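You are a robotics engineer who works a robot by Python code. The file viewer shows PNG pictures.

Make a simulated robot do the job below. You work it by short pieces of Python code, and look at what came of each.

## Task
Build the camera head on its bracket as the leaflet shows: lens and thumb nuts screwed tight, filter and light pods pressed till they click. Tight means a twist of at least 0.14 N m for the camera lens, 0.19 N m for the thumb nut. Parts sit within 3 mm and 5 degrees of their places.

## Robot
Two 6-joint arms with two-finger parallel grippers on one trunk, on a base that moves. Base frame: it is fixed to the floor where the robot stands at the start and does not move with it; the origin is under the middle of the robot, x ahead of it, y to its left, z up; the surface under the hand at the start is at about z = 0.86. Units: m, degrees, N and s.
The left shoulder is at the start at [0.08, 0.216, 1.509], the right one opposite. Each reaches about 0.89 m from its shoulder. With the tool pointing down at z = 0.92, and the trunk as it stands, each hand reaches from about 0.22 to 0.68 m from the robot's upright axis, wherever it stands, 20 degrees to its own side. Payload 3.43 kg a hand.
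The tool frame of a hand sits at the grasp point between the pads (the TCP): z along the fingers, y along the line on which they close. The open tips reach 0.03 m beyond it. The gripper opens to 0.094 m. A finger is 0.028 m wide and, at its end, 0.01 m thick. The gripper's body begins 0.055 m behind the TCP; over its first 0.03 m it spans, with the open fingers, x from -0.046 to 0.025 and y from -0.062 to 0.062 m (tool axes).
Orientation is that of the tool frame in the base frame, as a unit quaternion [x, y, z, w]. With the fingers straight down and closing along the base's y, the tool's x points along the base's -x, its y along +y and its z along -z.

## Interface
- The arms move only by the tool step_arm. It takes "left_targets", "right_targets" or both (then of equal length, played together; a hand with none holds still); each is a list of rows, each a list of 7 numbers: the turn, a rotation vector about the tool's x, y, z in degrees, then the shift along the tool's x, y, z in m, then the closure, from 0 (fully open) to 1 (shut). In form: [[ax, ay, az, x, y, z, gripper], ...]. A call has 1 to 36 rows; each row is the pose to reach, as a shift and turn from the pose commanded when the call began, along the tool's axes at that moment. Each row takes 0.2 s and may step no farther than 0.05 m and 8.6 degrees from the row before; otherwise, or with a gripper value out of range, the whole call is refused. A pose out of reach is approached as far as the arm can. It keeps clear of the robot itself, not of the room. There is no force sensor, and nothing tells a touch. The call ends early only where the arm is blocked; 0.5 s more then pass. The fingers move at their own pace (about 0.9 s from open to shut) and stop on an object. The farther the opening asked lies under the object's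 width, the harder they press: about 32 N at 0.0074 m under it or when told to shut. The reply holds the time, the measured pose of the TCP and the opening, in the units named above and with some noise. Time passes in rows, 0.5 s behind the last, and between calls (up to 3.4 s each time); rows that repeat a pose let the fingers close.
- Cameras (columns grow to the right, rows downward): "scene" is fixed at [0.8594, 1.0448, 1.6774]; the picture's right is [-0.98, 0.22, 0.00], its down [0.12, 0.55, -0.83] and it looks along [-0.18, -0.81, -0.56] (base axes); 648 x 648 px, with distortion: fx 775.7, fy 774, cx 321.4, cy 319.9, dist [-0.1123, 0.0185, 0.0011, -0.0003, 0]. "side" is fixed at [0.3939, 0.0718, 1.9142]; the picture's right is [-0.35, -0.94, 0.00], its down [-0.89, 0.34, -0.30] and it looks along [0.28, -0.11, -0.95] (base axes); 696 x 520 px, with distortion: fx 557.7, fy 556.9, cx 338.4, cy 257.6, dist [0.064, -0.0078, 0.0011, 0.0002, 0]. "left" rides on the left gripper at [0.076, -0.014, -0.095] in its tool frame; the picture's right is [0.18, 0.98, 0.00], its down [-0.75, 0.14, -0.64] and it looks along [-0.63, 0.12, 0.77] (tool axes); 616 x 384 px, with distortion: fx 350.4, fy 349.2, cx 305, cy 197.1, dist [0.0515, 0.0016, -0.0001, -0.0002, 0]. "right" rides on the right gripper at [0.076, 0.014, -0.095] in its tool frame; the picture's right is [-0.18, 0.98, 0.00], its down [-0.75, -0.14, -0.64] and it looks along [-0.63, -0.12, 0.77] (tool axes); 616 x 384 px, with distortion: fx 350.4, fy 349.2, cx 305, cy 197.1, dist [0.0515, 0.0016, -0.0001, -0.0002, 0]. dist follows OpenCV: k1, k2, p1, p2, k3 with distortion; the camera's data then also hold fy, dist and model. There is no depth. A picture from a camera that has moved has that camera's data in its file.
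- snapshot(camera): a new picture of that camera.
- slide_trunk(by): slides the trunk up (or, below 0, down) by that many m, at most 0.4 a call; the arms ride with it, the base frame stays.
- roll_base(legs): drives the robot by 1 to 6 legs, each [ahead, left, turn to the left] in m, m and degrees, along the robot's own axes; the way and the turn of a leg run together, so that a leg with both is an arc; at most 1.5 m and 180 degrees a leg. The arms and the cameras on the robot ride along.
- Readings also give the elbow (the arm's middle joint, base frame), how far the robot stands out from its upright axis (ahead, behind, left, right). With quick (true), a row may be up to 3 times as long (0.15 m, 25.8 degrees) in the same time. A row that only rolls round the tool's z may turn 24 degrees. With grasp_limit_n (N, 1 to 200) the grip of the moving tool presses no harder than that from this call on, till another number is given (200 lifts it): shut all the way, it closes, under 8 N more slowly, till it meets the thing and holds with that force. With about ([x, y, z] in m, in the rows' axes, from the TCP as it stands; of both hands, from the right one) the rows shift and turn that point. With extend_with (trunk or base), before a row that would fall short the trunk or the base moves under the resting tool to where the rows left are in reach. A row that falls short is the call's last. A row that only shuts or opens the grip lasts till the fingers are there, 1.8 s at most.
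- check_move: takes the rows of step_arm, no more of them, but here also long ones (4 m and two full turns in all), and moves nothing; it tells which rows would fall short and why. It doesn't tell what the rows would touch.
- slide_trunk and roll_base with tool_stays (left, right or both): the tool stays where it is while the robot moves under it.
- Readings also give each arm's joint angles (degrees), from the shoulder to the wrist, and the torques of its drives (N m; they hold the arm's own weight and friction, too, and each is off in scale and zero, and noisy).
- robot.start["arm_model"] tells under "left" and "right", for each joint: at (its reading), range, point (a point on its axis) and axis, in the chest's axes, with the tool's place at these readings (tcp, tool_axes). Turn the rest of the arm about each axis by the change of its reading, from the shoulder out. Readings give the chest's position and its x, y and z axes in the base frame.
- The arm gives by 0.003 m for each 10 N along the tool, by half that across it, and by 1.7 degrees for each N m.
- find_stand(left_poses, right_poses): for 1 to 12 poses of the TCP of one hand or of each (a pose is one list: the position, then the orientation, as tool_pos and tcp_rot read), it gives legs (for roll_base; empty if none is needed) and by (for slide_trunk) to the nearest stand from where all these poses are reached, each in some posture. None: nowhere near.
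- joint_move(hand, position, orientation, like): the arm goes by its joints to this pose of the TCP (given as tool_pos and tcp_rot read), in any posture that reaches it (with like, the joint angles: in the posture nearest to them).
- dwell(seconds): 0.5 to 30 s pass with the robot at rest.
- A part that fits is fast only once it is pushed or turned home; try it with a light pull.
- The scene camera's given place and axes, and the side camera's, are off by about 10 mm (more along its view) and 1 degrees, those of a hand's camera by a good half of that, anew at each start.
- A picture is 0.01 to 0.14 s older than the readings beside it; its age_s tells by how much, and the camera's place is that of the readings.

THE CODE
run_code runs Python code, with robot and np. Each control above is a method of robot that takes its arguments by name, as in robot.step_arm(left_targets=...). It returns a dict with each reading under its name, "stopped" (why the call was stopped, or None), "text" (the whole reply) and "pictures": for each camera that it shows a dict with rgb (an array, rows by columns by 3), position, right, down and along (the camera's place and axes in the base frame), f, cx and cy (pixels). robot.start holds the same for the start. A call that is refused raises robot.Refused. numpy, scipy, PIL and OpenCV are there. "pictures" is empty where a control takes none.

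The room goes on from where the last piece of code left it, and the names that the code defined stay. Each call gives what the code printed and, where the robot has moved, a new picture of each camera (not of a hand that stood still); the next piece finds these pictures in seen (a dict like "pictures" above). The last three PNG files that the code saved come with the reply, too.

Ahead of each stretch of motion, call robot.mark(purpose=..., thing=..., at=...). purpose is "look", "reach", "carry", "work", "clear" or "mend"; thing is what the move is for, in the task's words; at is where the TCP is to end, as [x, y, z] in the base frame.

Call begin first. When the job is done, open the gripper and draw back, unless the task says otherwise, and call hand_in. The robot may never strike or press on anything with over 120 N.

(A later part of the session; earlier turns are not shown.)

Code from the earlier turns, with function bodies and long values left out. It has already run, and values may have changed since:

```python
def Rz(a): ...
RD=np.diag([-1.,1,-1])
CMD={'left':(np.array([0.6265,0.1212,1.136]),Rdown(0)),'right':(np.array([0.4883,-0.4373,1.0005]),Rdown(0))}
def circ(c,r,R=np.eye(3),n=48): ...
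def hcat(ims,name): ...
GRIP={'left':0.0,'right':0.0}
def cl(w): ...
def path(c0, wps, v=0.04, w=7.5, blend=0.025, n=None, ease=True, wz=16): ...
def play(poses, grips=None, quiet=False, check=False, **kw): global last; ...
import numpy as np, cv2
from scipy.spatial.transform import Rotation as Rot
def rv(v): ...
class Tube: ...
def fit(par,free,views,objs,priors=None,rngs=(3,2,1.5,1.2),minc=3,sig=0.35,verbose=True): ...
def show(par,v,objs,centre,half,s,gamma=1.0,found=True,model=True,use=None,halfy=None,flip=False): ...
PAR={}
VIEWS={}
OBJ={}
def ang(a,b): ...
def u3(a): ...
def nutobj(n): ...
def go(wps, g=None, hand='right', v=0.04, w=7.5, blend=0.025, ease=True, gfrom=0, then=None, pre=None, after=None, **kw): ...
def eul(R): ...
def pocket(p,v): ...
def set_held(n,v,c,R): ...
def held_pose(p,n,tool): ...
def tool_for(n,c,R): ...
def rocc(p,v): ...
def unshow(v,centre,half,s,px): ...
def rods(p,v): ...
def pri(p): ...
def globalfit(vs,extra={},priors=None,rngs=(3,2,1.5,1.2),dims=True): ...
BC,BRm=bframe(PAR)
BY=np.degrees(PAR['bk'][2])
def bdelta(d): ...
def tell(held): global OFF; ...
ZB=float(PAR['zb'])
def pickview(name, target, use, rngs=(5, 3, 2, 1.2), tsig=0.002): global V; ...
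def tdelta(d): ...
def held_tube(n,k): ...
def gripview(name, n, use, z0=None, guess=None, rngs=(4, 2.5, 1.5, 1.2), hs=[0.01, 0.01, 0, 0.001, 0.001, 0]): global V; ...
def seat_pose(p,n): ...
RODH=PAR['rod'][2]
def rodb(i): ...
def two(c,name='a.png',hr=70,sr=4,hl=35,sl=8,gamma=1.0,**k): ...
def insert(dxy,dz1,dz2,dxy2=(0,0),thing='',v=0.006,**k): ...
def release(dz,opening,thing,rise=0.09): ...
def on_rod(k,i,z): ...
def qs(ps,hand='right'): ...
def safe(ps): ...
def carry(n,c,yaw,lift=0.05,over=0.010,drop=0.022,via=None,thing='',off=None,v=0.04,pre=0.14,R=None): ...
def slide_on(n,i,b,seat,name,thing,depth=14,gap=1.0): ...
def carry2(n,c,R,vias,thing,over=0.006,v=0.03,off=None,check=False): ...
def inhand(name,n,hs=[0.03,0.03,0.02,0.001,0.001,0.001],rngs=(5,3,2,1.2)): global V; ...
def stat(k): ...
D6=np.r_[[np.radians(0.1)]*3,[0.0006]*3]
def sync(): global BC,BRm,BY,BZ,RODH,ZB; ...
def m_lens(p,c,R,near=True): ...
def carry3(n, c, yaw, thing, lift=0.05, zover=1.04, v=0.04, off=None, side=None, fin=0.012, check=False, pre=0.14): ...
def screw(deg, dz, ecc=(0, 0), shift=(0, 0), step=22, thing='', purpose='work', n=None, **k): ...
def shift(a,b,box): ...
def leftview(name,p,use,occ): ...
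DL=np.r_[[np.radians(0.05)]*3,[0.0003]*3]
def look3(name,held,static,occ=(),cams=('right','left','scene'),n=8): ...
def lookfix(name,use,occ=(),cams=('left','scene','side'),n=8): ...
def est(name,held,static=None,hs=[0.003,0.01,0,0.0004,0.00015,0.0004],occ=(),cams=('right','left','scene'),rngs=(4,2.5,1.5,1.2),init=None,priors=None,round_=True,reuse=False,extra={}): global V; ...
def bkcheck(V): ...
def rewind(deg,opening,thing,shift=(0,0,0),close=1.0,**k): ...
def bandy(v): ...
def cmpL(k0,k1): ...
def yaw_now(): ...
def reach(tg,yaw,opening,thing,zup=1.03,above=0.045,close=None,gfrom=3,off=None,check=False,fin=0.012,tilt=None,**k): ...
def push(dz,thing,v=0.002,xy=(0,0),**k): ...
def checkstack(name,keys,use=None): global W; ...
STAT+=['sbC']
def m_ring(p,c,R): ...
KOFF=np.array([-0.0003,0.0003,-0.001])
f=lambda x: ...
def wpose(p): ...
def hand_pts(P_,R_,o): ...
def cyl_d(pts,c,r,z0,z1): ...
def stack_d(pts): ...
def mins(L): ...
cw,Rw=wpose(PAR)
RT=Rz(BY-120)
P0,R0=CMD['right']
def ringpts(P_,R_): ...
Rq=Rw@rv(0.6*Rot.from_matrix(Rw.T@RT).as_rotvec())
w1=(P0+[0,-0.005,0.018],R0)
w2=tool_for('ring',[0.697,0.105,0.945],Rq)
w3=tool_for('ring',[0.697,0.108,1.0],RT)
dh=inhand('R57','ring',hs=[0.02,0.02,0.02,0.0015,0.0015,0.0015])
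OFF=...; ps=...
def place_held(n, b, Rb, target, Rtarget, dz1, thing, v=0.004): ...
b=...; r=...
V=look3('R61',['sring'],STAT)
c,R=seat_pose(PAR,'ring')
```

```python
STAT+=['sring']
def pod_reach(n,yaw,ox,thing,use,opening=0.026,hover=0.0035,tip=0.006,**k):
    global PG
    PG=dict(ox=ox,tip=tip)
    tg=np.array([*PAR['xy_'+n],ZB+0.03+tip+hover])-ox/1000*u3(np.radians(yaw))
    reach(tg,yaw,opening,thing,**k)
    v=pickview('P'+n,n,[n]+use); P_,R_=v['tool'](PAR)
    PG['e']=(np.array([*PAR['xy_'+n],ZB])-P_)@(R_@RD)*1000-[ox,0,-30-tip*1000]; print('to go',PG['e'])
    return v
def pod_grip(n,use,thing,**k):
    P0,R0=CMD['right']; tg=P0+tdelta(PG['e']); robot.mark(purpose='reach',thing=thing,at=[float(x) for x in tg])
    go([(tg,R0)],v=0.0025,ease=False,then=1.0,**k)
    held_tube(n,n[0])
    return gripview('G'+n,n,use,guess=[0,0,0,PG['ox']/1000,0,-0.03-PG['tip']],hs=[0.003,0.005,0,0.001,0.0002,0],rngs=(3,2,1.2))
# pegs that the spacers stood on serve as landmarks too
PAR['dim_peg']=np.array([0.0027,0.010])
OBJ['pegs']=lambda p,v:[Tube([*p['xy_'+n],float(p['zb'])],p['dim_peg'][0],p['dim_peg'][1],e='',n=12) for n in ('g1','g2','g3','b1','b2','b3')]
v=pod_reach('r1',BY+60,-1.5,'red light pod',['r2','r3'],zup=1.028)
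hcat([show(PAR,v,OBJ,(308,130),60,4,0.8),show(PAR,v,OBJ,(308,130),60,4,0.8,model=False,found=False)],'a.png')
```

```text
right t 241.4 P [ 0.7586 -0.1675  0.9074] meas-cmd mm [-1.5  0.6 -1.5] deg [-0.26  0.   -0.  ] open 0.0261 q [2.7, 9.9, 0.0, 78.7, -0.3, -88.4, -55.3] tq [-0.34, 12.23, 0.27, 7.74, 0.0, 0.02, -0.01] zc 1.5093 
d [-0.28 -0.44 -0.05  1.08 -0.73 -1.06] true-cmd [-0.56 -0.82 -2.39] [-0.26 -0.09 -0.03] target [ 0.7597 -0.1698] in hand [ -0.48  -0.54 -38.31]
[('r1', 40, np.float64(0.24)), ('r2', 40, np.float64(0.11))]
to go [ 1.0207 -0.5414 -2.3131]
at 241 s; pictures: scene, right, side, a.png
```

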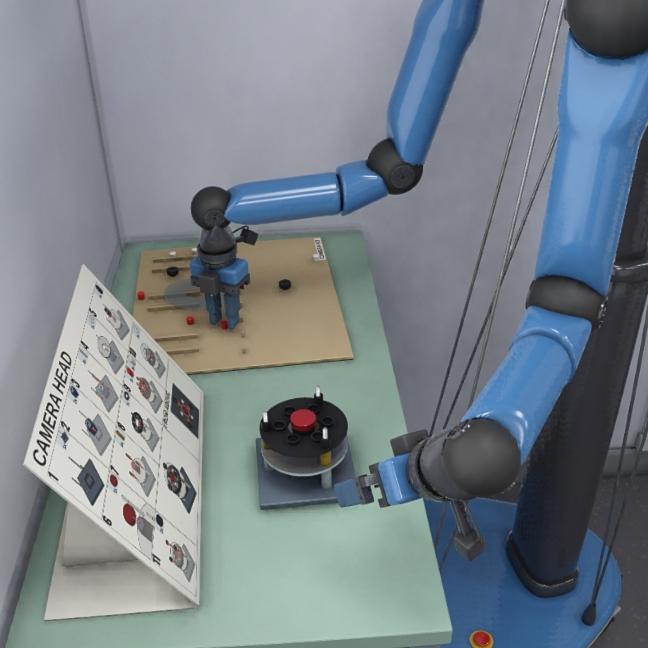

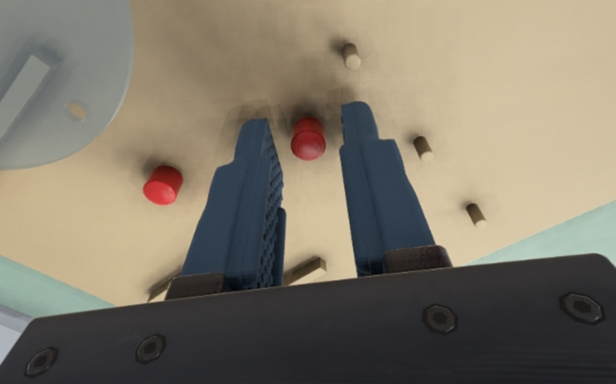

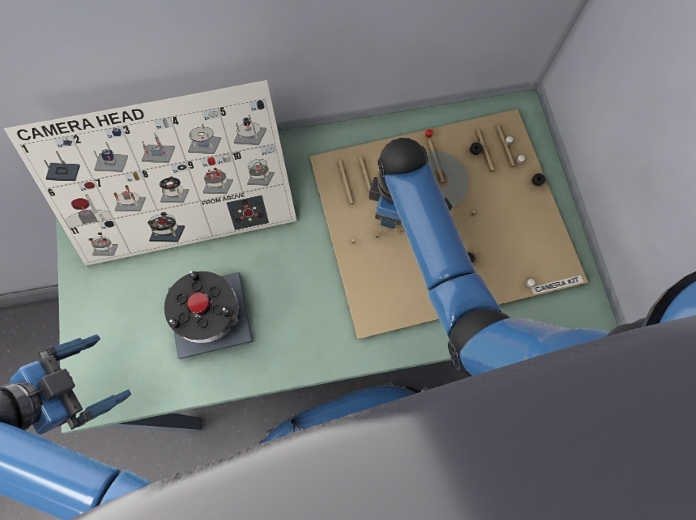

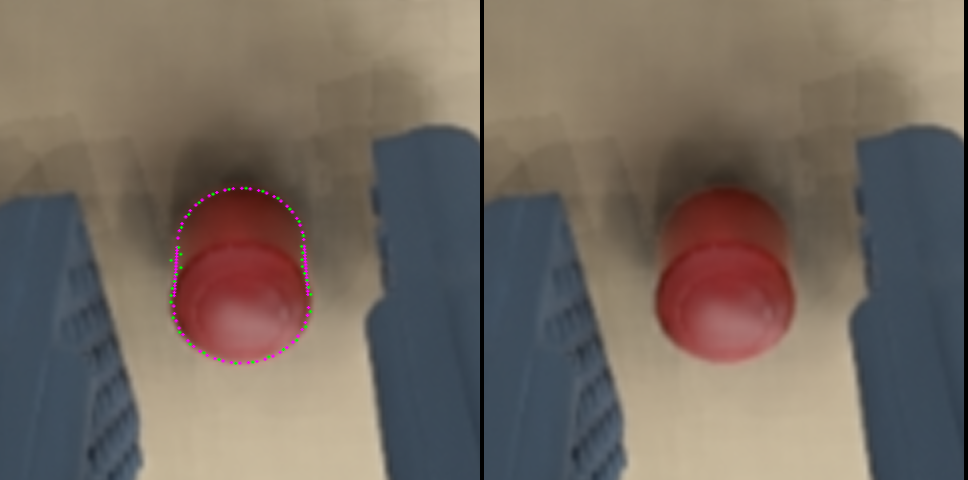

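```python
PAR['dim_r']=np.array([0.00685,0,0.0116]); PAR['dim_w']=np.array([0.00685,0,0.0116])
def held_tube(n,k):
    def f(p,v):
        c,R=held_pose(p,n,VIEWS[v['via']]['tool'](p)); ro,ri,h=p['dim_'+k][:3]
        return [Tube(c,ro,h,ri if ri>0.001 else 0,R,e='tibs' if v['kind']=='right' else 'Tbs',n=30)]
    OBJ['h'+n]=f
def sockb(a):
    s=PAR['s_ring']; return (s[3:]+rv(s[:3])@(PAR['dim_sock'][0]*u3(np.radians(a+120))+[0,0,PAR['dim_ring'][2]]))*1000
print(sockb(240))
v=pod_grip('r1',['r2'],'red light pod'); im=show(PAR,v,OBJ,(308,130),45,5,0.8)
def pod_carry(n,a,yaw,thing,**k):
    global OFF
    carry3(n,BC+bdelta(sockb(a)+[0,0,9.5]),yaw,thing,lift=0.045,zover=1.028,fin=0.012,v=0.036,**k); OFF=KOFF.copy()
    b,R=est('H'+n,n,hs=[0.003,0.008,0,0.0004,0.0002,0.0004],extra={'s_ring':[0.001,0.001,0.002,0.0002,0.0002,0.0001]}); print('to socket',b-sockb(a)); return b,R
if 0.011<last['right_opening']<0.015:
    b,R=pod_carry('r1',240,BY+60,'red light pod')
    hcat([im,show(PAR,V[0],OBJ,(308,115),75,3,0.6),show(PAR,V[1],OBJ,BC+bdelta(b),32,7,0.6,flip=True)],'a.png')
```

```text
[-17.4993 -29.2467  77.4995]
right t 242.7 P [ 0.7605 -0.1672  0.9051] meas-cmd mm [-0.7  0.4 -1.5] deg [ 0.2  -0.15 -0.05] open 0.0122 q [2.8, 10.1, 0.0, 77.9, 0.0, -87.9, -55.4] tq [-1.0, 12.57, -0.12, 7.01, 0.04, 0.11, 0.0] zc 1.5093 
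d [-0.29 -0.44 -0.52 -0.14 -0.94 -0.09] true-cmd [-1.26 -0.5  -1.22] [ 0.11 -0.18 -0.09] h [ -0.    -0.4    0.    -1.51  -0.14 -37.14] [('hr1', 21, 0.32), ('r2', 40, 0.18)]
right t 246.6 P [0.6771 0.2023 0.997 ] meas-cmd mm [ 0.6  0.6 -1.5] deg [ 0.2  -0.15 -0.05] open 0.0127 q [-46.5, 20.8, 0.0, 79.5, -0.1, -100.1, -6.1] tq [-0.2, 15.08, -0.56, 7.52, -0.02, -0.09, -0.04] zc 1.5093 
d [ 0.01  0.95 -1.02 -0.45  0.89  0.18] h [ -0.11   1.87   0.    -1.29   0.04 -37.48] true-cmd [-0.45  1.39 -0.81] [ 0.14 -0.12 -0.12]
in bracket frame [-17.77 -27.81  86.86] [-0.02 -0.07 59.88]
to socket [-0.2113  1.3834  9.418 ]
at 247 s; pictures: scene, right, side, a.png
```

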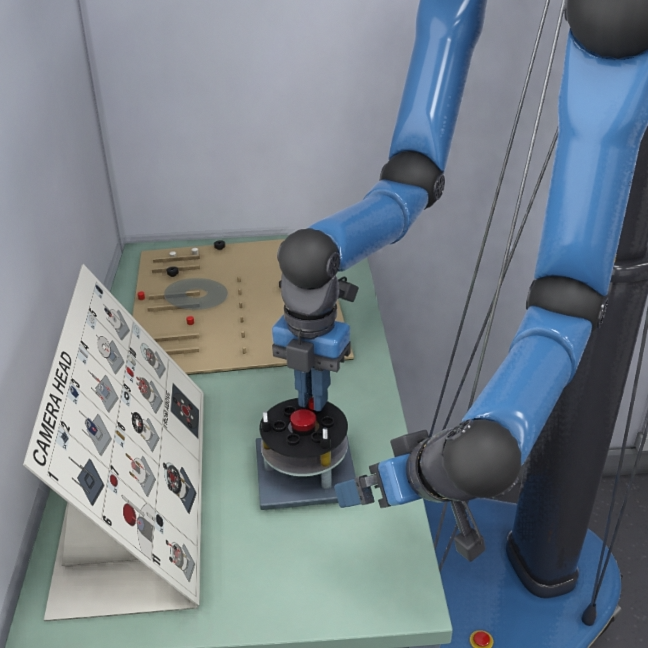

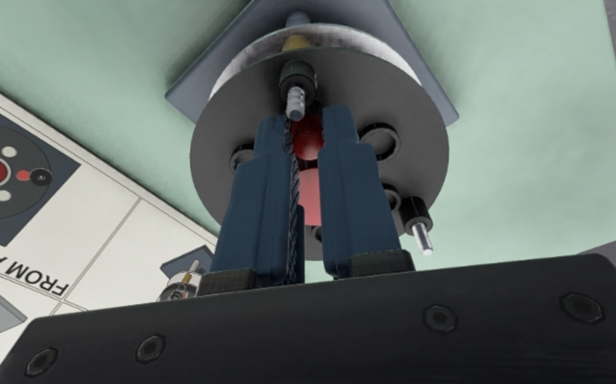

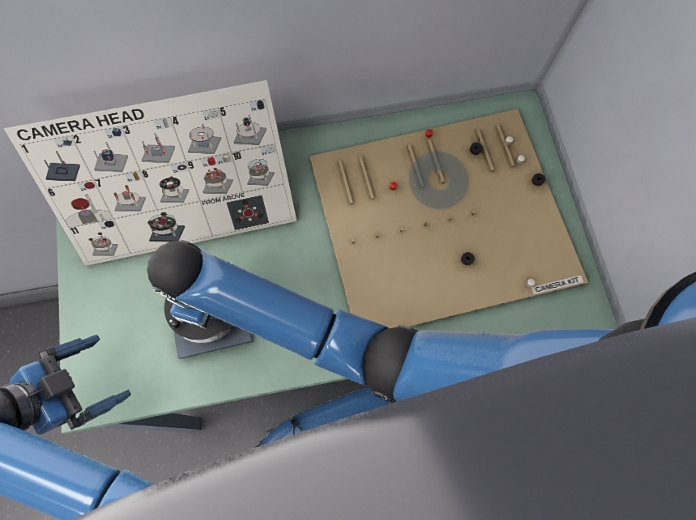

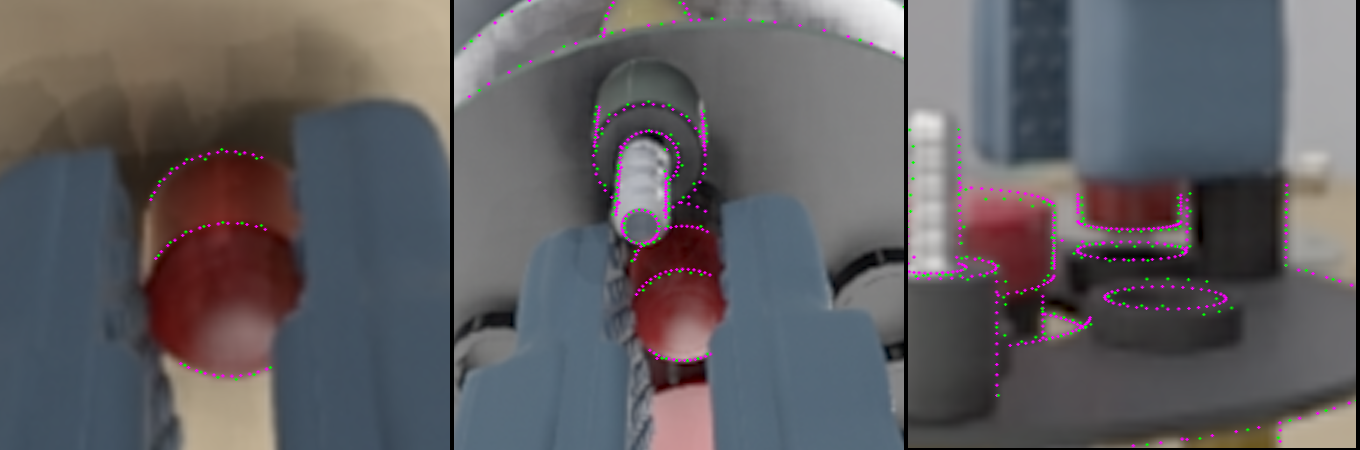

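```python
def pod_est(name,n,a,hz=0.001):
    b,R=est(name,n,hs=[0.003,0.008,0,0.0004,0.0002,hz],extra={'s_ring':[0.001,0.001,0.002,0.0003,0.0003,0.0001]}); print('to socket',b-sockb(a)); return b,R
def podpic(b,name='a.png'): hcat([show(PAR,V[0],OBJ,(308,115),60,3.5,0.6),show(PAR,V[1],OBJ,BC+bdelta(b+[0,0,4]),28,7.5,0.6,flip=True)],name)
e=b-sockb(240)
r=insert((-e[0],-e[1]),-1.5,-(e[2]+1.0),thing='red light pod',v=0.002)
b,R=pod_est('R62','r1',240); podpic(b)
```

```text
right t 248.2 P [0.6769 0.2012 0.9899] meas-cmd mm [0.4 0.9 1.8] deg [ 0.31 -0.36 -0.05] open 0.0127 q [-46.3, 20.4, 0.0, 78.5, 0.0, -98.5, -6.3] tq [0.23, 12.14, 0.22, 5.19, -0.17, -0.12, -0.14] zc 1.5075 
d [ 0.99  1.53 -1.53  0.18  0.76  0.22] h [  0.1   -0.11   0.    -1.44   0.02 -37.28] true-cmd [-0.18  0.82  1.58] [ 0.34 -0.24 -0.14]
in bracket frame [-17.21 -29.72  79.02] [ 0.02 -0.42 59.86]
to socket [ 0.1862 -0.0859  1.5955]
at 248 s; pictures: scene, right, side, a.png
```

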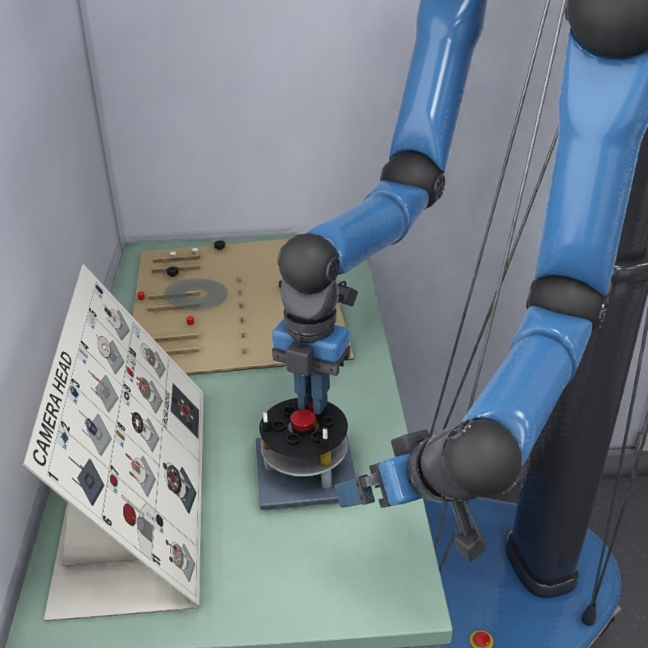

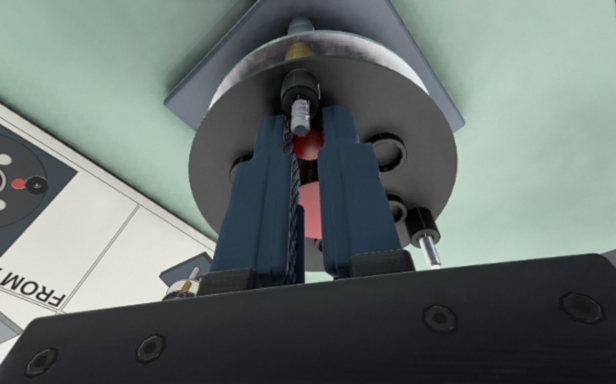

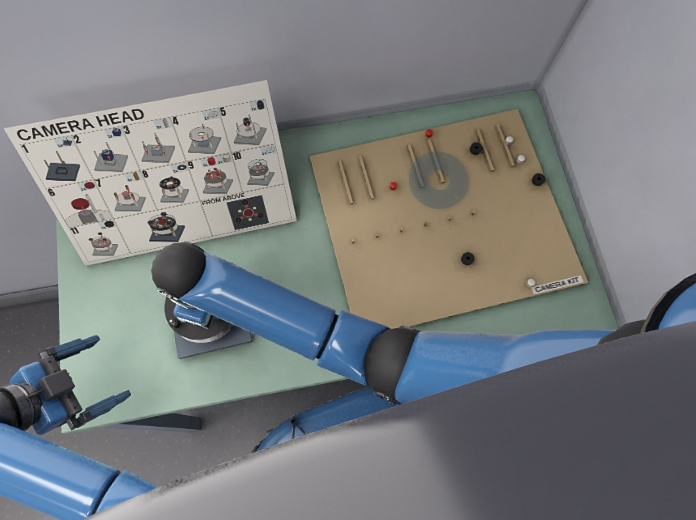

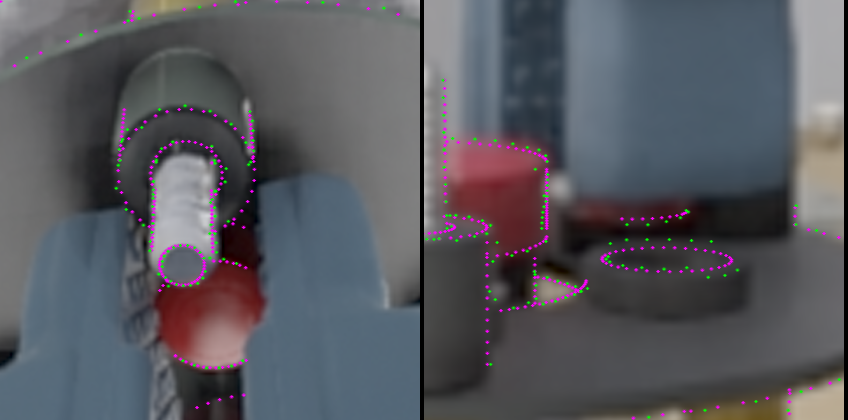

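```python
r=push(4.5,'red light pod'); OFF=OFF+[0,0,0.0035]
b,R=pod_est('R63','r1',240); podpic(b)
```

```text
right t 249.0 P [0.6767 0.2014 0.9898] meas-cmd mm [0.2 1.1 6.2] deg [ 0.25 -0.51 -0.05] open 0.0127 q [-46.4, 20.5, 0.0, 78.3, -0.2, -98.3, -6.2] tq [-1.45, 8.96, -0.52, 1.77, 0.32, 0.21, 0.08] zc 1.5088 
d [-0.11  2.04 -2.12  0.37  0.47  0.17] h [  0.1    1.21   0.    -1.44   0.03 -37.25] true-cmd [-0.41  0.98  6.08] [ 0.26 -0.42 -0.18]
in bracket frame [-17.35 -29.62  79.04] [-0.17 -0.39 59.82]
to socket [ 0.084  -0.0237  1.624 ]
at 249 s; pictures: scene, side, a.png
```

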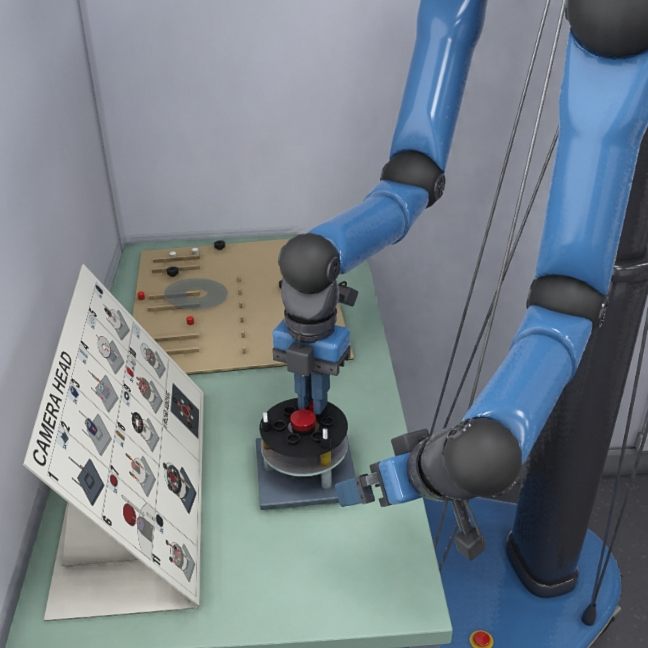

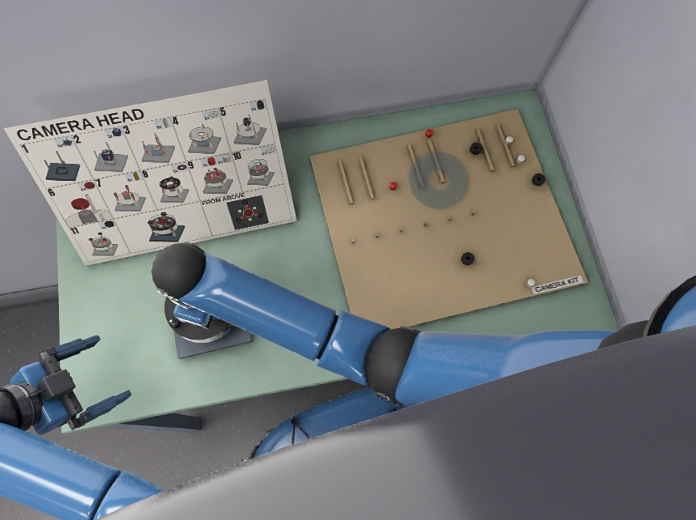

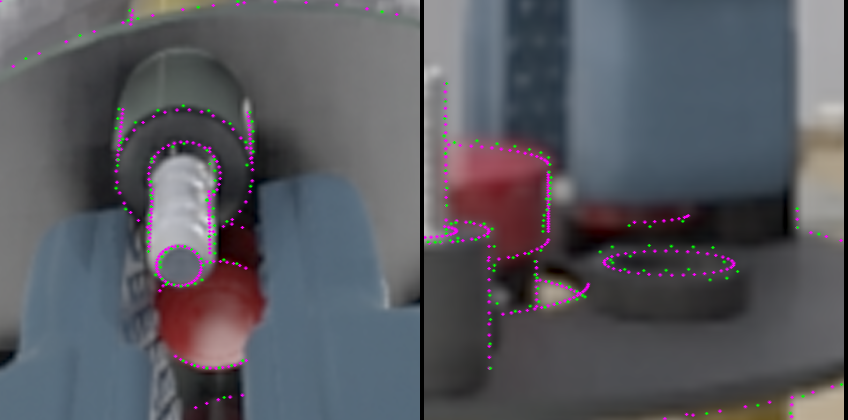

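```python
def pod_pull(name,n,a,up,thing):
    global OFF
    k0=V[0]['name']; push(-up,thing,v=0.003); OFF=np.array([OFF[0],OFF[1],-0.0015]); s0=PAR['s_ring'].copy(); z0=sockb(a)
    b,R=est(name,n,hs=[0.003,0.008,0,0.0004,0.0002,0.001],extra={'s_ring':[0.03,0.03,0.002,0.0005,0.0005,0.002]})
    z1=sockb(a); print('pod rose',round(b[2]-z0[2],2),'socket rose',round(z1[2]-z0[2],2),'pod over socket floor',round(b[2]-z1[2],2),'ring tilt',np.round(eul(rv(PAR['s_ring'][:3]))[:2],2))
    hcat([show(PAR,V[0],OBJ,(308,115),100,2.1,0.6),show(PAR,V[1],OBJ,BC+[0,0,0.085],75,3.6,0.6,flip=True,halfy=58)],'a.png')
    PAR['s_ring']=s0; return b[2]-z1[2],z1[2]-z0[2]
# depth of an empty socket, from the earlier close view
PAR['floor']=np.array([0.001])
OBJ['floor']=lambda p,v:[Tube(held_pose(p,'ring',VIEWS[v['via']]['tool'](p))[0]+held_pose(p,'ring',VIEWS[v['via']]['tool'](p))[1]@(0.034*u3(k*np.pi/3)+[0,0,p['dim_ring'][2]+p['floor'][0]]),0.0072,1e-6,0,held_pose(p,'ring',VIEWS[v['via']]['tool'](p))[1],e='t',n=40,occ=False) for k in range(6)]
w=dict(VIEWS['R59'],use=['floor'],occ=['hring','focc']); sd,st=fit(PAR,{'floor':0.002},[w],OBJ,rngs=(2,1.5,1.2),minc=1); print('floor',PAR['floor'],sd,st)
hcat([show(PAR,w,OBJ,(215,110),130,3.5,0.5,halfy=60,model=False)],'b.png')
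pod_pull('R64','r1',240,9.8,'red light pod')
```

```text
floor [0.0004] {'floor': array([0.0001])} [('R59', 'floor', 87, np.float64(0.2079426076691053))]
right t 250.1 P [0.6767 0.2009 0.9914] meas-cmd mm [ 0.2  0.6 -2. ] deg [ 0.15 -0.31 -0.  ] open 0.0127 q [-46.4, 20.3, 0.0, 79.2, -0.1, -99.1, -6.2] tq [-0.11, 14.68, -0.47, 7.47, -0.02, -0.65, 0.01] zc 1.5085 
d [ 0.53  1.02 -2.55  0.58  0.59 -0.15] h [  0.19  -1.66   0.    -1.63   0.01 -36.99] true-cmd [-0.4   1.06 -1.61] [ 0.14 -0.2  -0.16]
in bracket frame [-17.56 -29.82  81.41] [-0.07 -0.33 59.84]
pod rose 3.99 socket rose 1.96 pod over socket floor 2.03 ring tilt [ 0.22 -0.04]
at 250 s; pictures: scene, side, b.png, a.png
```

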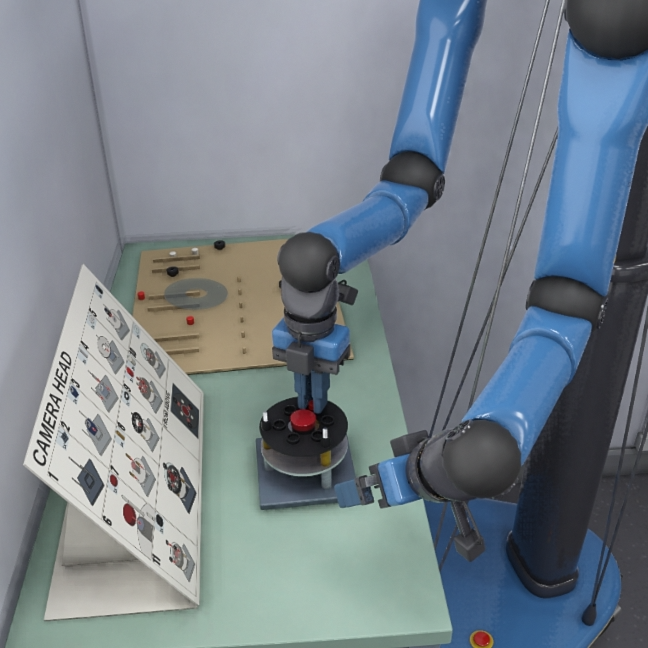

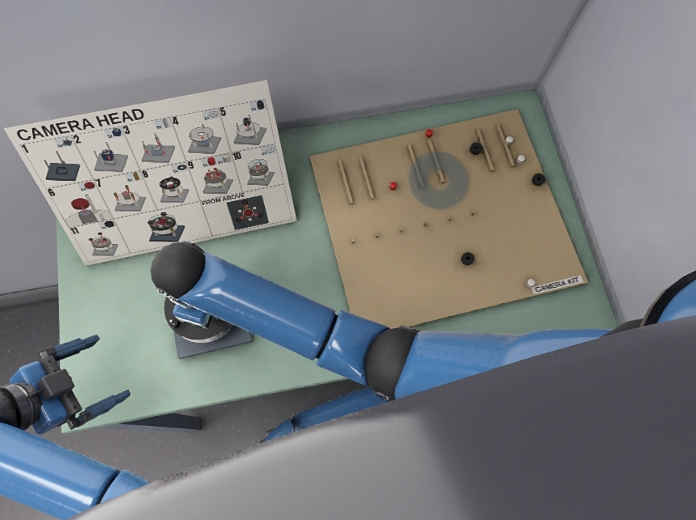

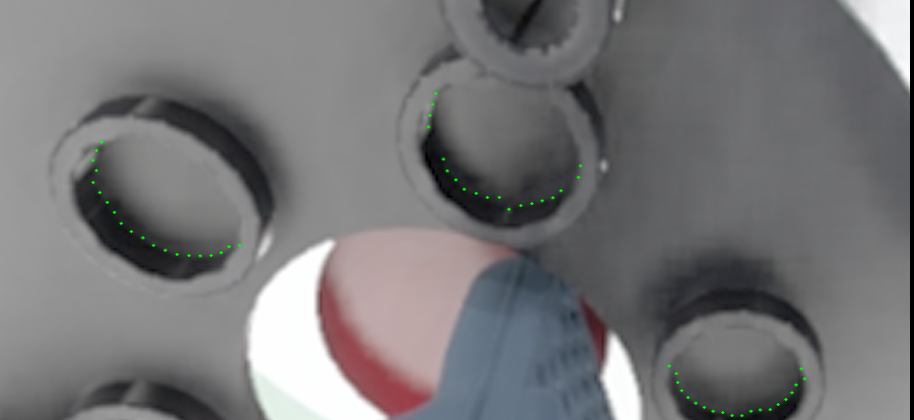

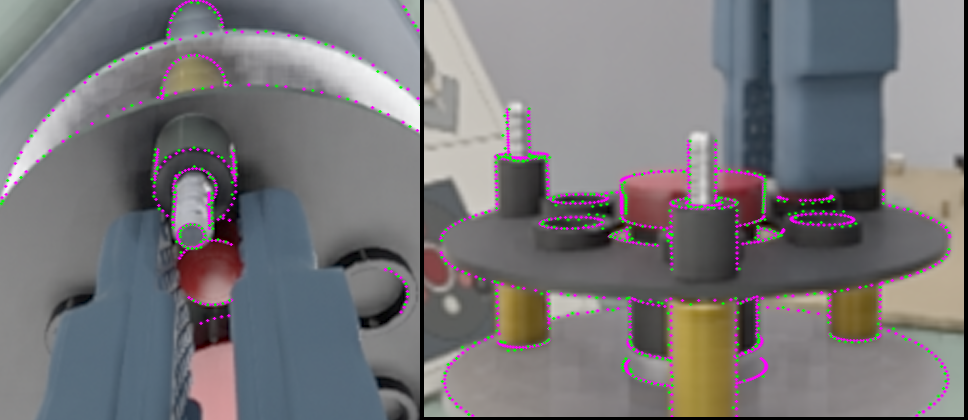

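```python
r=push(14.0,'red light pod',v=0.003); OFF=np.array([-0.0004,0.001,0.0095])
b,R=pod_est('R65','r1',240,hz=0.0015); podpic(b)
```

```text
right t 251.3 P [0.6776 0.2009 0.9893] meas-cmd mm [1.1 0.6 9.9] deg [ 0.25 -0.51 -0.  ] open 0.0127 q [-46.3, 20.7, 0.0, 77.8, -0.1, -98.1, -6.3] tq [-0.63, 5.27, -0.02, -0.66, 0.04, 0.58, -0.04] zc 1.5086 
d [-0.26  1.88 -2.88  0.06  0.34  0.31] h [  0.09  -2.84   0.    -1.72   0.03 -36.79] true-cmd [-0.16  0.91 10.19] [ 0.25 -0.4  -0.15]
in bracket frame [-17.25 -29.92  79.41] [-0.16 -0.6  59.85]
to socket [-0.0226 -0.2938  2.0279]
at 251 s; pictures: scene, side, a.png
```

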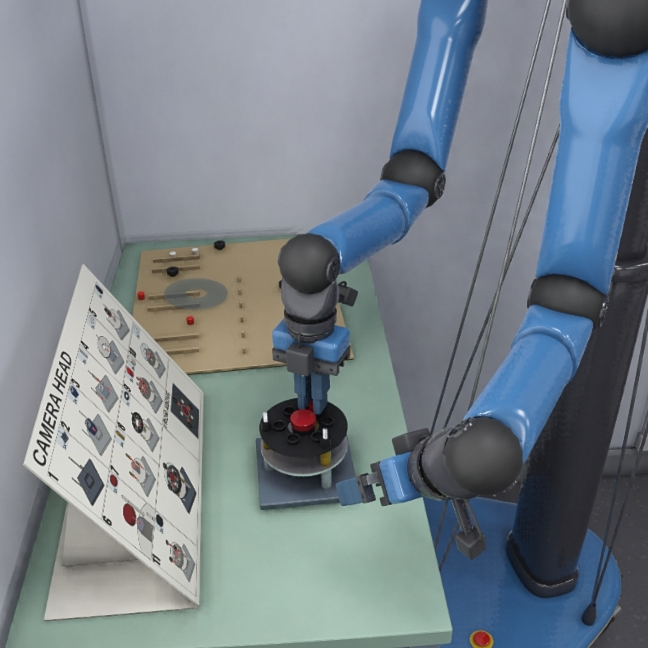

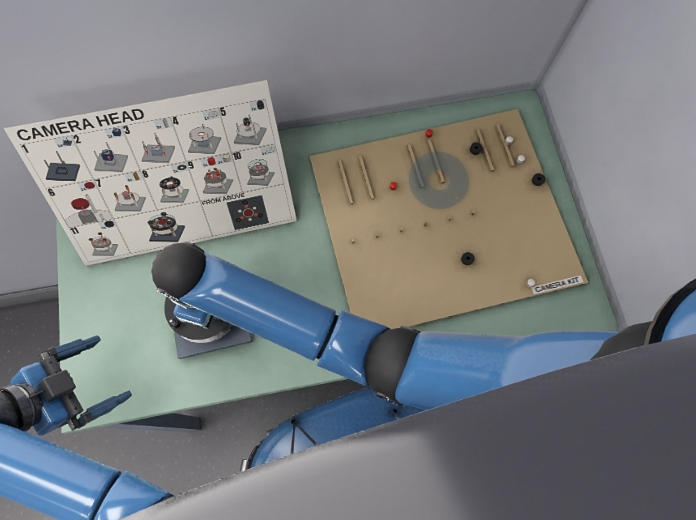

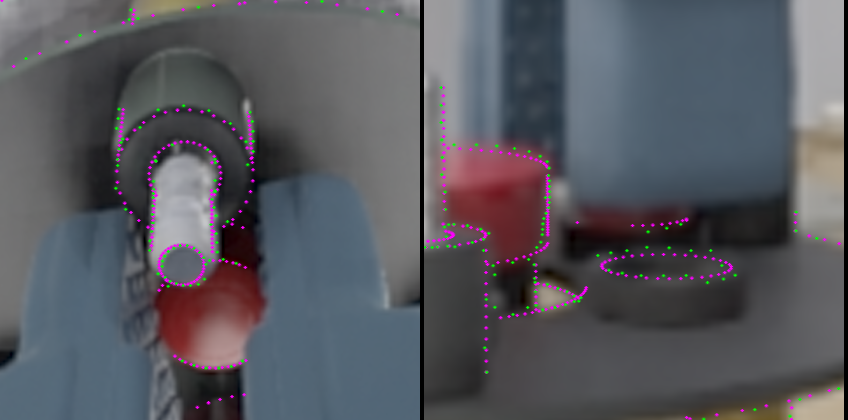

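```python
def pod_release(up,thing):
    P0,R0=CMD['right']; robot.mark(purpose='clear',thing=thing,at=[float(x) for x in P0+[0,0,0.04]])
    go([(P0+[0,0,up/1000],R0)],v=0.004,ease=False,then=cl(0.0178),quiet=True)
PODZ=0.0015
def seated_pod(a):
    n='sp%d'%a; PAR['z_'+n]=np.array([PODZ])
    def f(p,v):
        c,R=seat_pose(p,'ring'); return [Tube(c+R@(p['dim_sock'][0]*u3(np.radians(a+120))+[0,0,p['dim_ring'][2]+p['z_'+n][0]]),0.00685,p['dim_r'][2],0,R,e='Ts',sr=(0.45,0.9))]
    OBJ[n]=f; STAT.append(n)
pod_release(10.5,'red light pod'); seated_pod(240)
v=pod_reach('r2',80,1.5,'red light pod',['r3','n2'],zup=1.026,tip=0.0053,gfrom=4)
W=lookfix('F7',STAT); sd,st=fit(PAR,{'d_F7L':DL,'z_sp240':0.002,'s_ring':[0.003,0.003,0.003,0.0003,0.0003,0.0003]},W,OBJ,rngs=(2,1.5,1.2)); print(PAR['z_sp240'],sd['z_sp240'],PAR['s_ring']*1000)
hcat([show(PAR,v,OBJ,(308,130),60,3.5,0.8),show(PAR,W[0],OBJ,BC+bdelta(sockb(240)+[0,0,6]),21,10,0.6,flip=True,found=False)],'a.png')
```

```text
right t 256.5 P [ 0.8203 -0.2022  0.9071] meas-cmd mm [ 0.3  0.1 -1.1] deg [ 0.1   0.24 -0.14] open 0.0253 q [6.6, 21.9, 0.0, 61.3, 0.1, -83.4, -86.5] tq [-0.01, 16.49, -0.23, 6.7, 0.05, 0.07, -0.01] zc 1.5082 
d [ 0.02  0.22 -0.    0.01 -0.15  0.24] true-cmd [ 0.1  -0.37 -0.99] [ 0.13  0.22 -0.13] target [ 0.8202 -0.2006] in hand [  2.01   0.08 -39.01]
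[('r2', 39, np.float64(0.12))]
to go [ 0.506   0.0759 -3.7095]
[0.0023] [0.0002] [    2.0549    -2.3545 -2094.871      0.1092    -0.6578    74.6703]
at 256 s; pictures: scene, right, side, a.png
```

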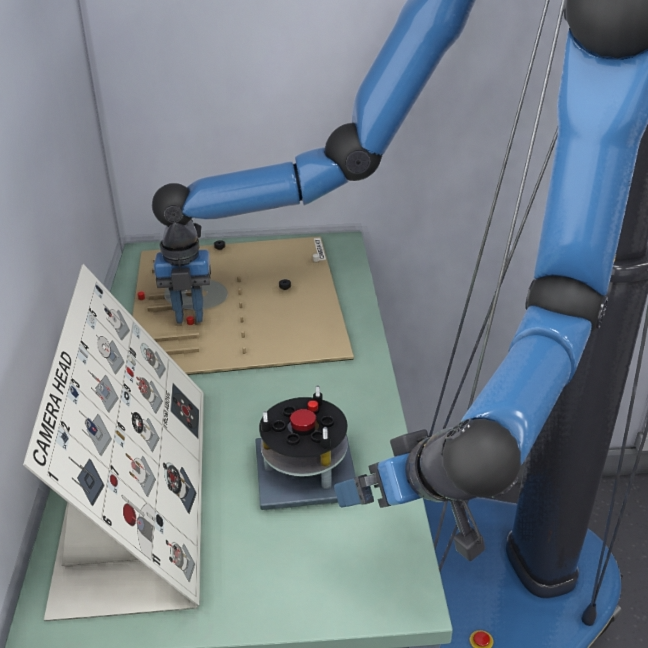

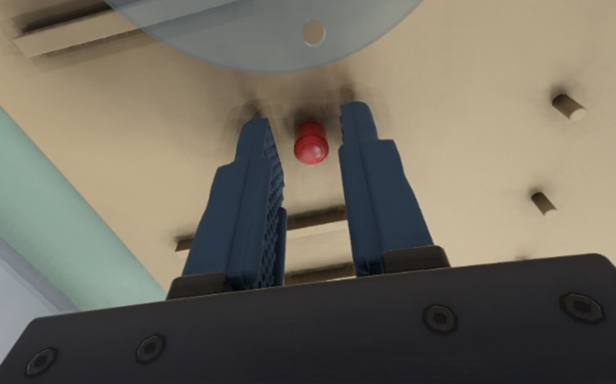

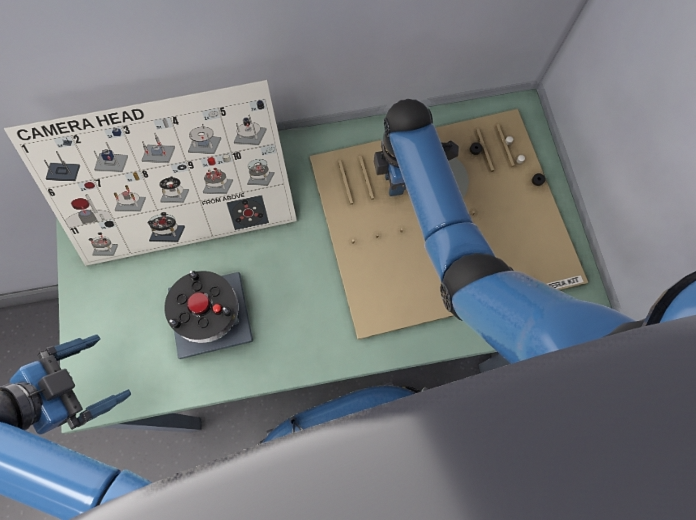

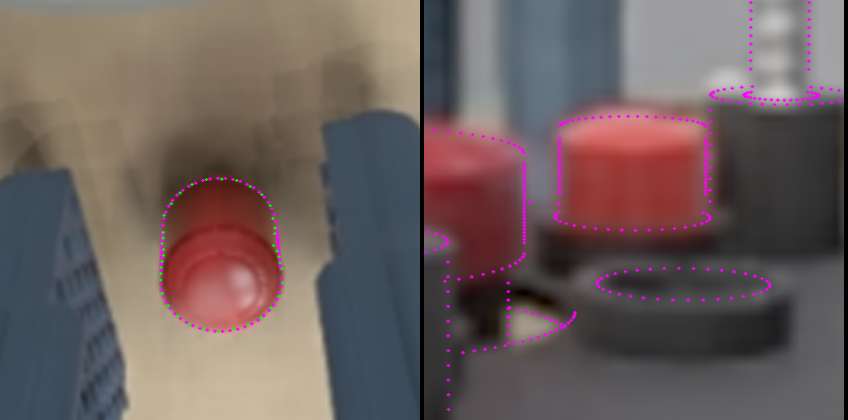

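```python
PAR['z_sp240'][0]=PODZ
v=pod_grip('r2',[],'red light pod')
if 0.011<last['right_opening']<0.015:
    b,R=pod_carry('r2',120,BY+120,'red light pod',pre=0.2); podpic(b)
```

```text
right t 257.8 P [ 0.8208 -0.2029  0.9024] meas-cmd mm [ 0.8 -1.1 -2.1] deg [ 0.1   0.24 -0.14] open 0.0128 q [6.6, 22.0, 0.0, 60.5, 0.2, -82.7, -86.5] tq [-0.41, 16.09, -0.18, 7.31, 0.08, 0.03, -0.02] zc 1.5082 
d [-0.01  0.    0.    0.    0.   -0.99] true-cmd [ 0.71 -0.64 -2.37] [ 0.09  0.2  -0.11] h [  0.19  -0.59   0.     0.79  -0.19 -33.91] [('hr2', 21, 0.27)]
right t 262.1 P [0.6829 0.2573 0.9943] meas-cmd mm [-1.   0.2 -0.8] deg [-0.13 -0.19 -0.19] open 0.0128 q [-50.1, 29.2, 0.0, 65.6, -0.2, -94.7, -62.3] tq [-0.09, 17.86, -0.13, 7.94, -0.04, 0.0, -0.07] zc 1.5082 
d [-1.74  2.43 -3.12  0.97  0.98  0.24] h [ -0.06   2.54   0.     0.9    0.07 -33.54] true-cmd [-0.4   1.39 -0.46] [-0.21 -0.03 -0.36]
in bracket frame [-17.36  29.69  87.68] [  0.05   0.36 119.64]
to socket [-0.5912  0.7172 10.2415]
at 262 s; pictures: scene, right, side, a.png
```

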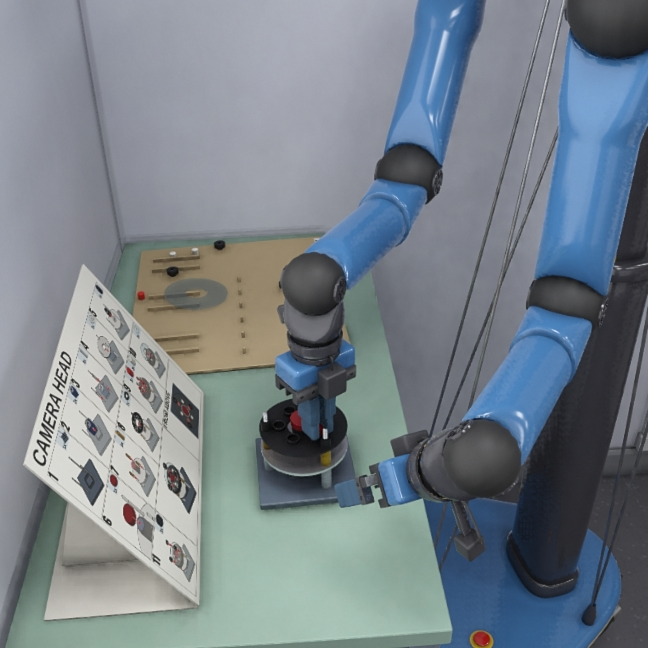

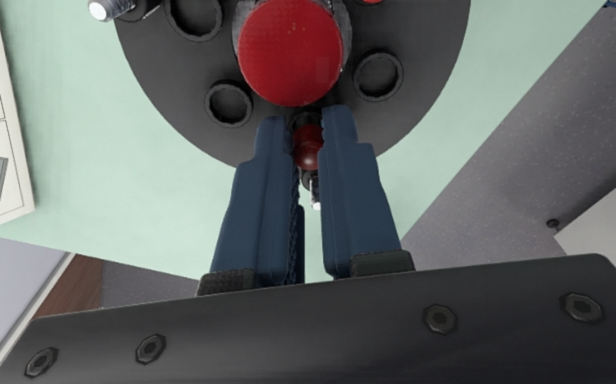

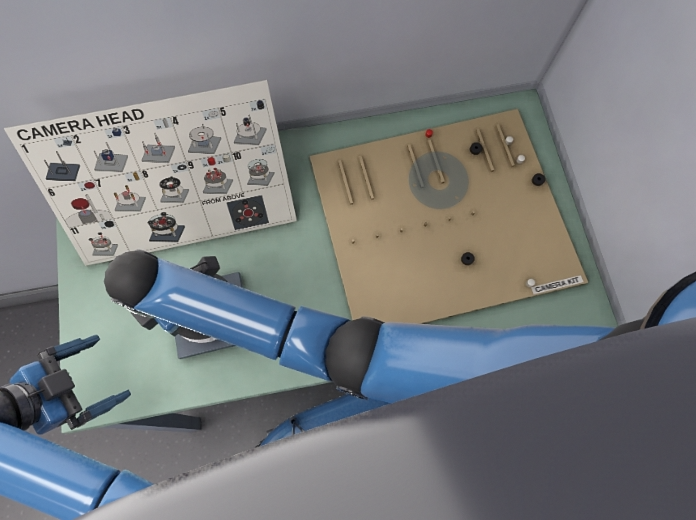

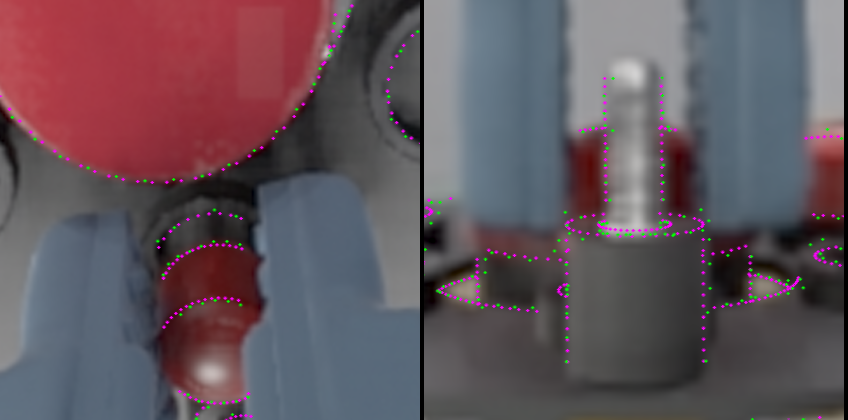

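```python
import inspect
print(b, sockb(120), GRIP, CMD)
```

```text
[-17.3612  29.6918  87.6772] [-16.77    28.9747  77.4356] {'left': 0.0, 'right': 1.0} {'left': (array([0.6314, 0.4069, 0.9995]), array([[-0.0746,  0.9693,  0.2342],
       [ 0.7363,  0.2119, -0.6426],
       [-0.6725,  0.1245, -0.7296]])), 'right': (array([0.6839, 0.2571, 0.9951]), array([[ 0.3846, -0.9231,  0.    ],
       [-0.9231, -0.3846,  0.    ],
       [ 0.    ,  0.    , -1.    ]]))}
at 262 s; pictures: none, as the robot has not moved
```

```python
TH='red light pod'
e=b-sockb(120); print(e)
r=insert((-e[0],-e[1]),-1.5,-(e[2]+1.0),thing=TH,v=0.002)
b,R=pod_est('Ir2','r2',120); podpic(b)
```

```text
[-0.5912  0.7172 10.2415]
right t 263.7 P [0.684  0.2562 0.9848] meas-cmd mm [-0.4 -0.1  1. ] deg [-0.03 -0.25 -0.19] open 0.0128 q [-49.9, 29.3, 0.0, 63.8, -0.1, -93.0, -62.5] tq [-0.01, 15.48, 0.35, 5.66, -0.12, -0.04, -0.1] zc 1.5085 
d [ 0.35  1.6  -1.53  0.63  1.59  0.41] h [ -0.17   4.75   0.     0.64   0.09 -33.1 ] true-cmd [-0.09  1.3   2.33] [ 0.02 -0.12 -0.3 ]
in bracket frame [-16.29  28.84  79.67] [ -0.13   0.3  119.7 ]
to socket [ 0.1754 -0.3096  2.2028]
at 264 s; pictures: scene, right, side, a.png
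```

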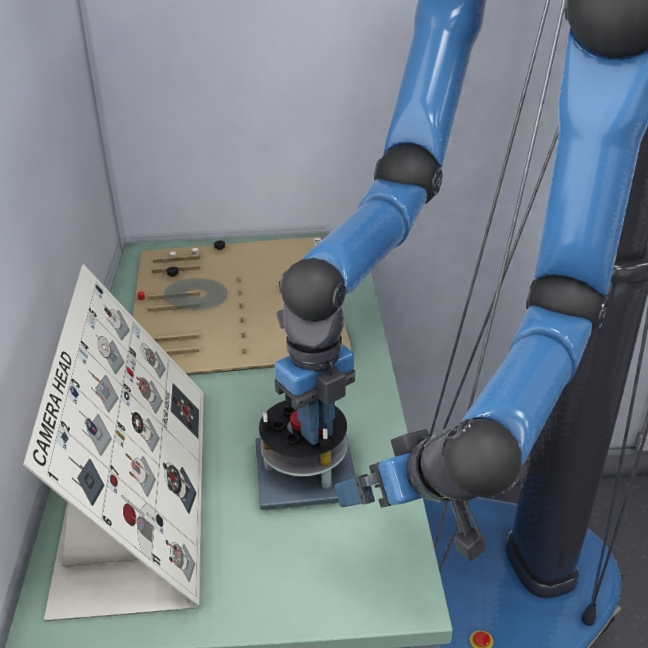

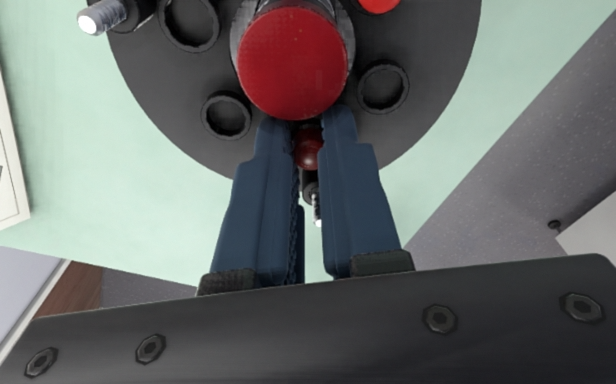

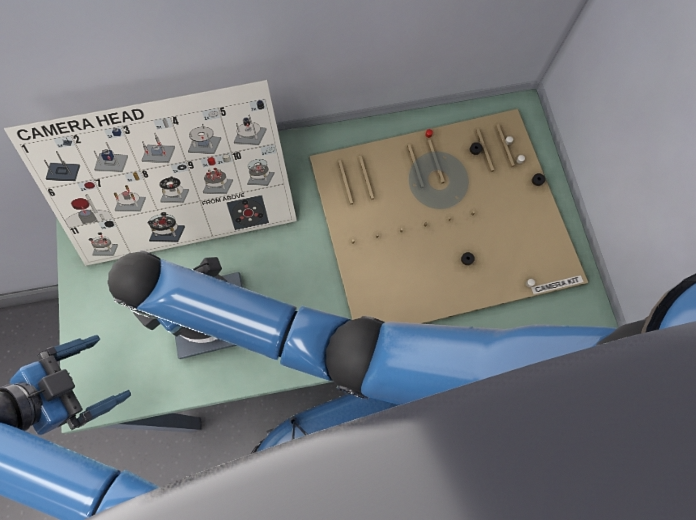

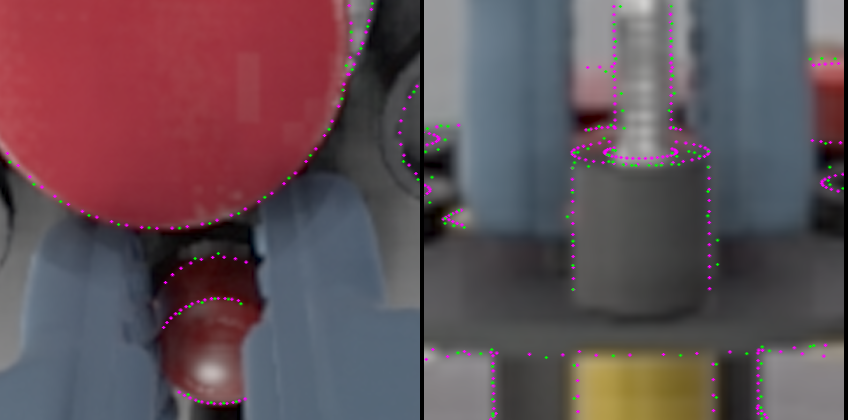

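```python
P0,R0=CMD['right']
robot.mark(purpose='reach',thing=TH,at=[float(x) for x in P0+[0,0,0.006]])
go([(P0+[0,0,0.003],R0)],v=0.003,ease=False,then=cl(0.0178),quiet=True)
go([(P0+[0,0,0.0062],R0)],v=0.003,ease=False,then=1.0)
PAR['h_r2'][5]-=0.003; OFF=KOFF.copy()+[0,0.0005,0]
b,R=pod_est('Ir2b','r2',120); podpic(b)
```

```text
right t 265.9 P [0.6848 0.2561 0.989 ] meas-cmd mm [ 0.4 -0.2 -1. ] deg [-0.06 -0.1  -0.19] open 0.0128 q [-50.0, 29.0, 0.0, 64.8, -0.1, -93.8, -62.4] tq [-0.24, 18.7, -0.27, 7.41, 0.0, 0.06, 0.01] zc 1.5078 
d [-0.55  0.62 -3.88  0.01  0.85 -0.46] h [ -0.21   5.96   0.     0.31   0.11 -35.06] true-cmd [-0.7   0.96 -0.84] [-0.06 -0.07 -0.47]
in bracket frame [-16.73  28.06  80.74] [ -0.06   0.43 119.53]
to socket [ 0.1933 -1.2656  3.3417]
at 266 s; pictures: scene, right, side, a.png
```

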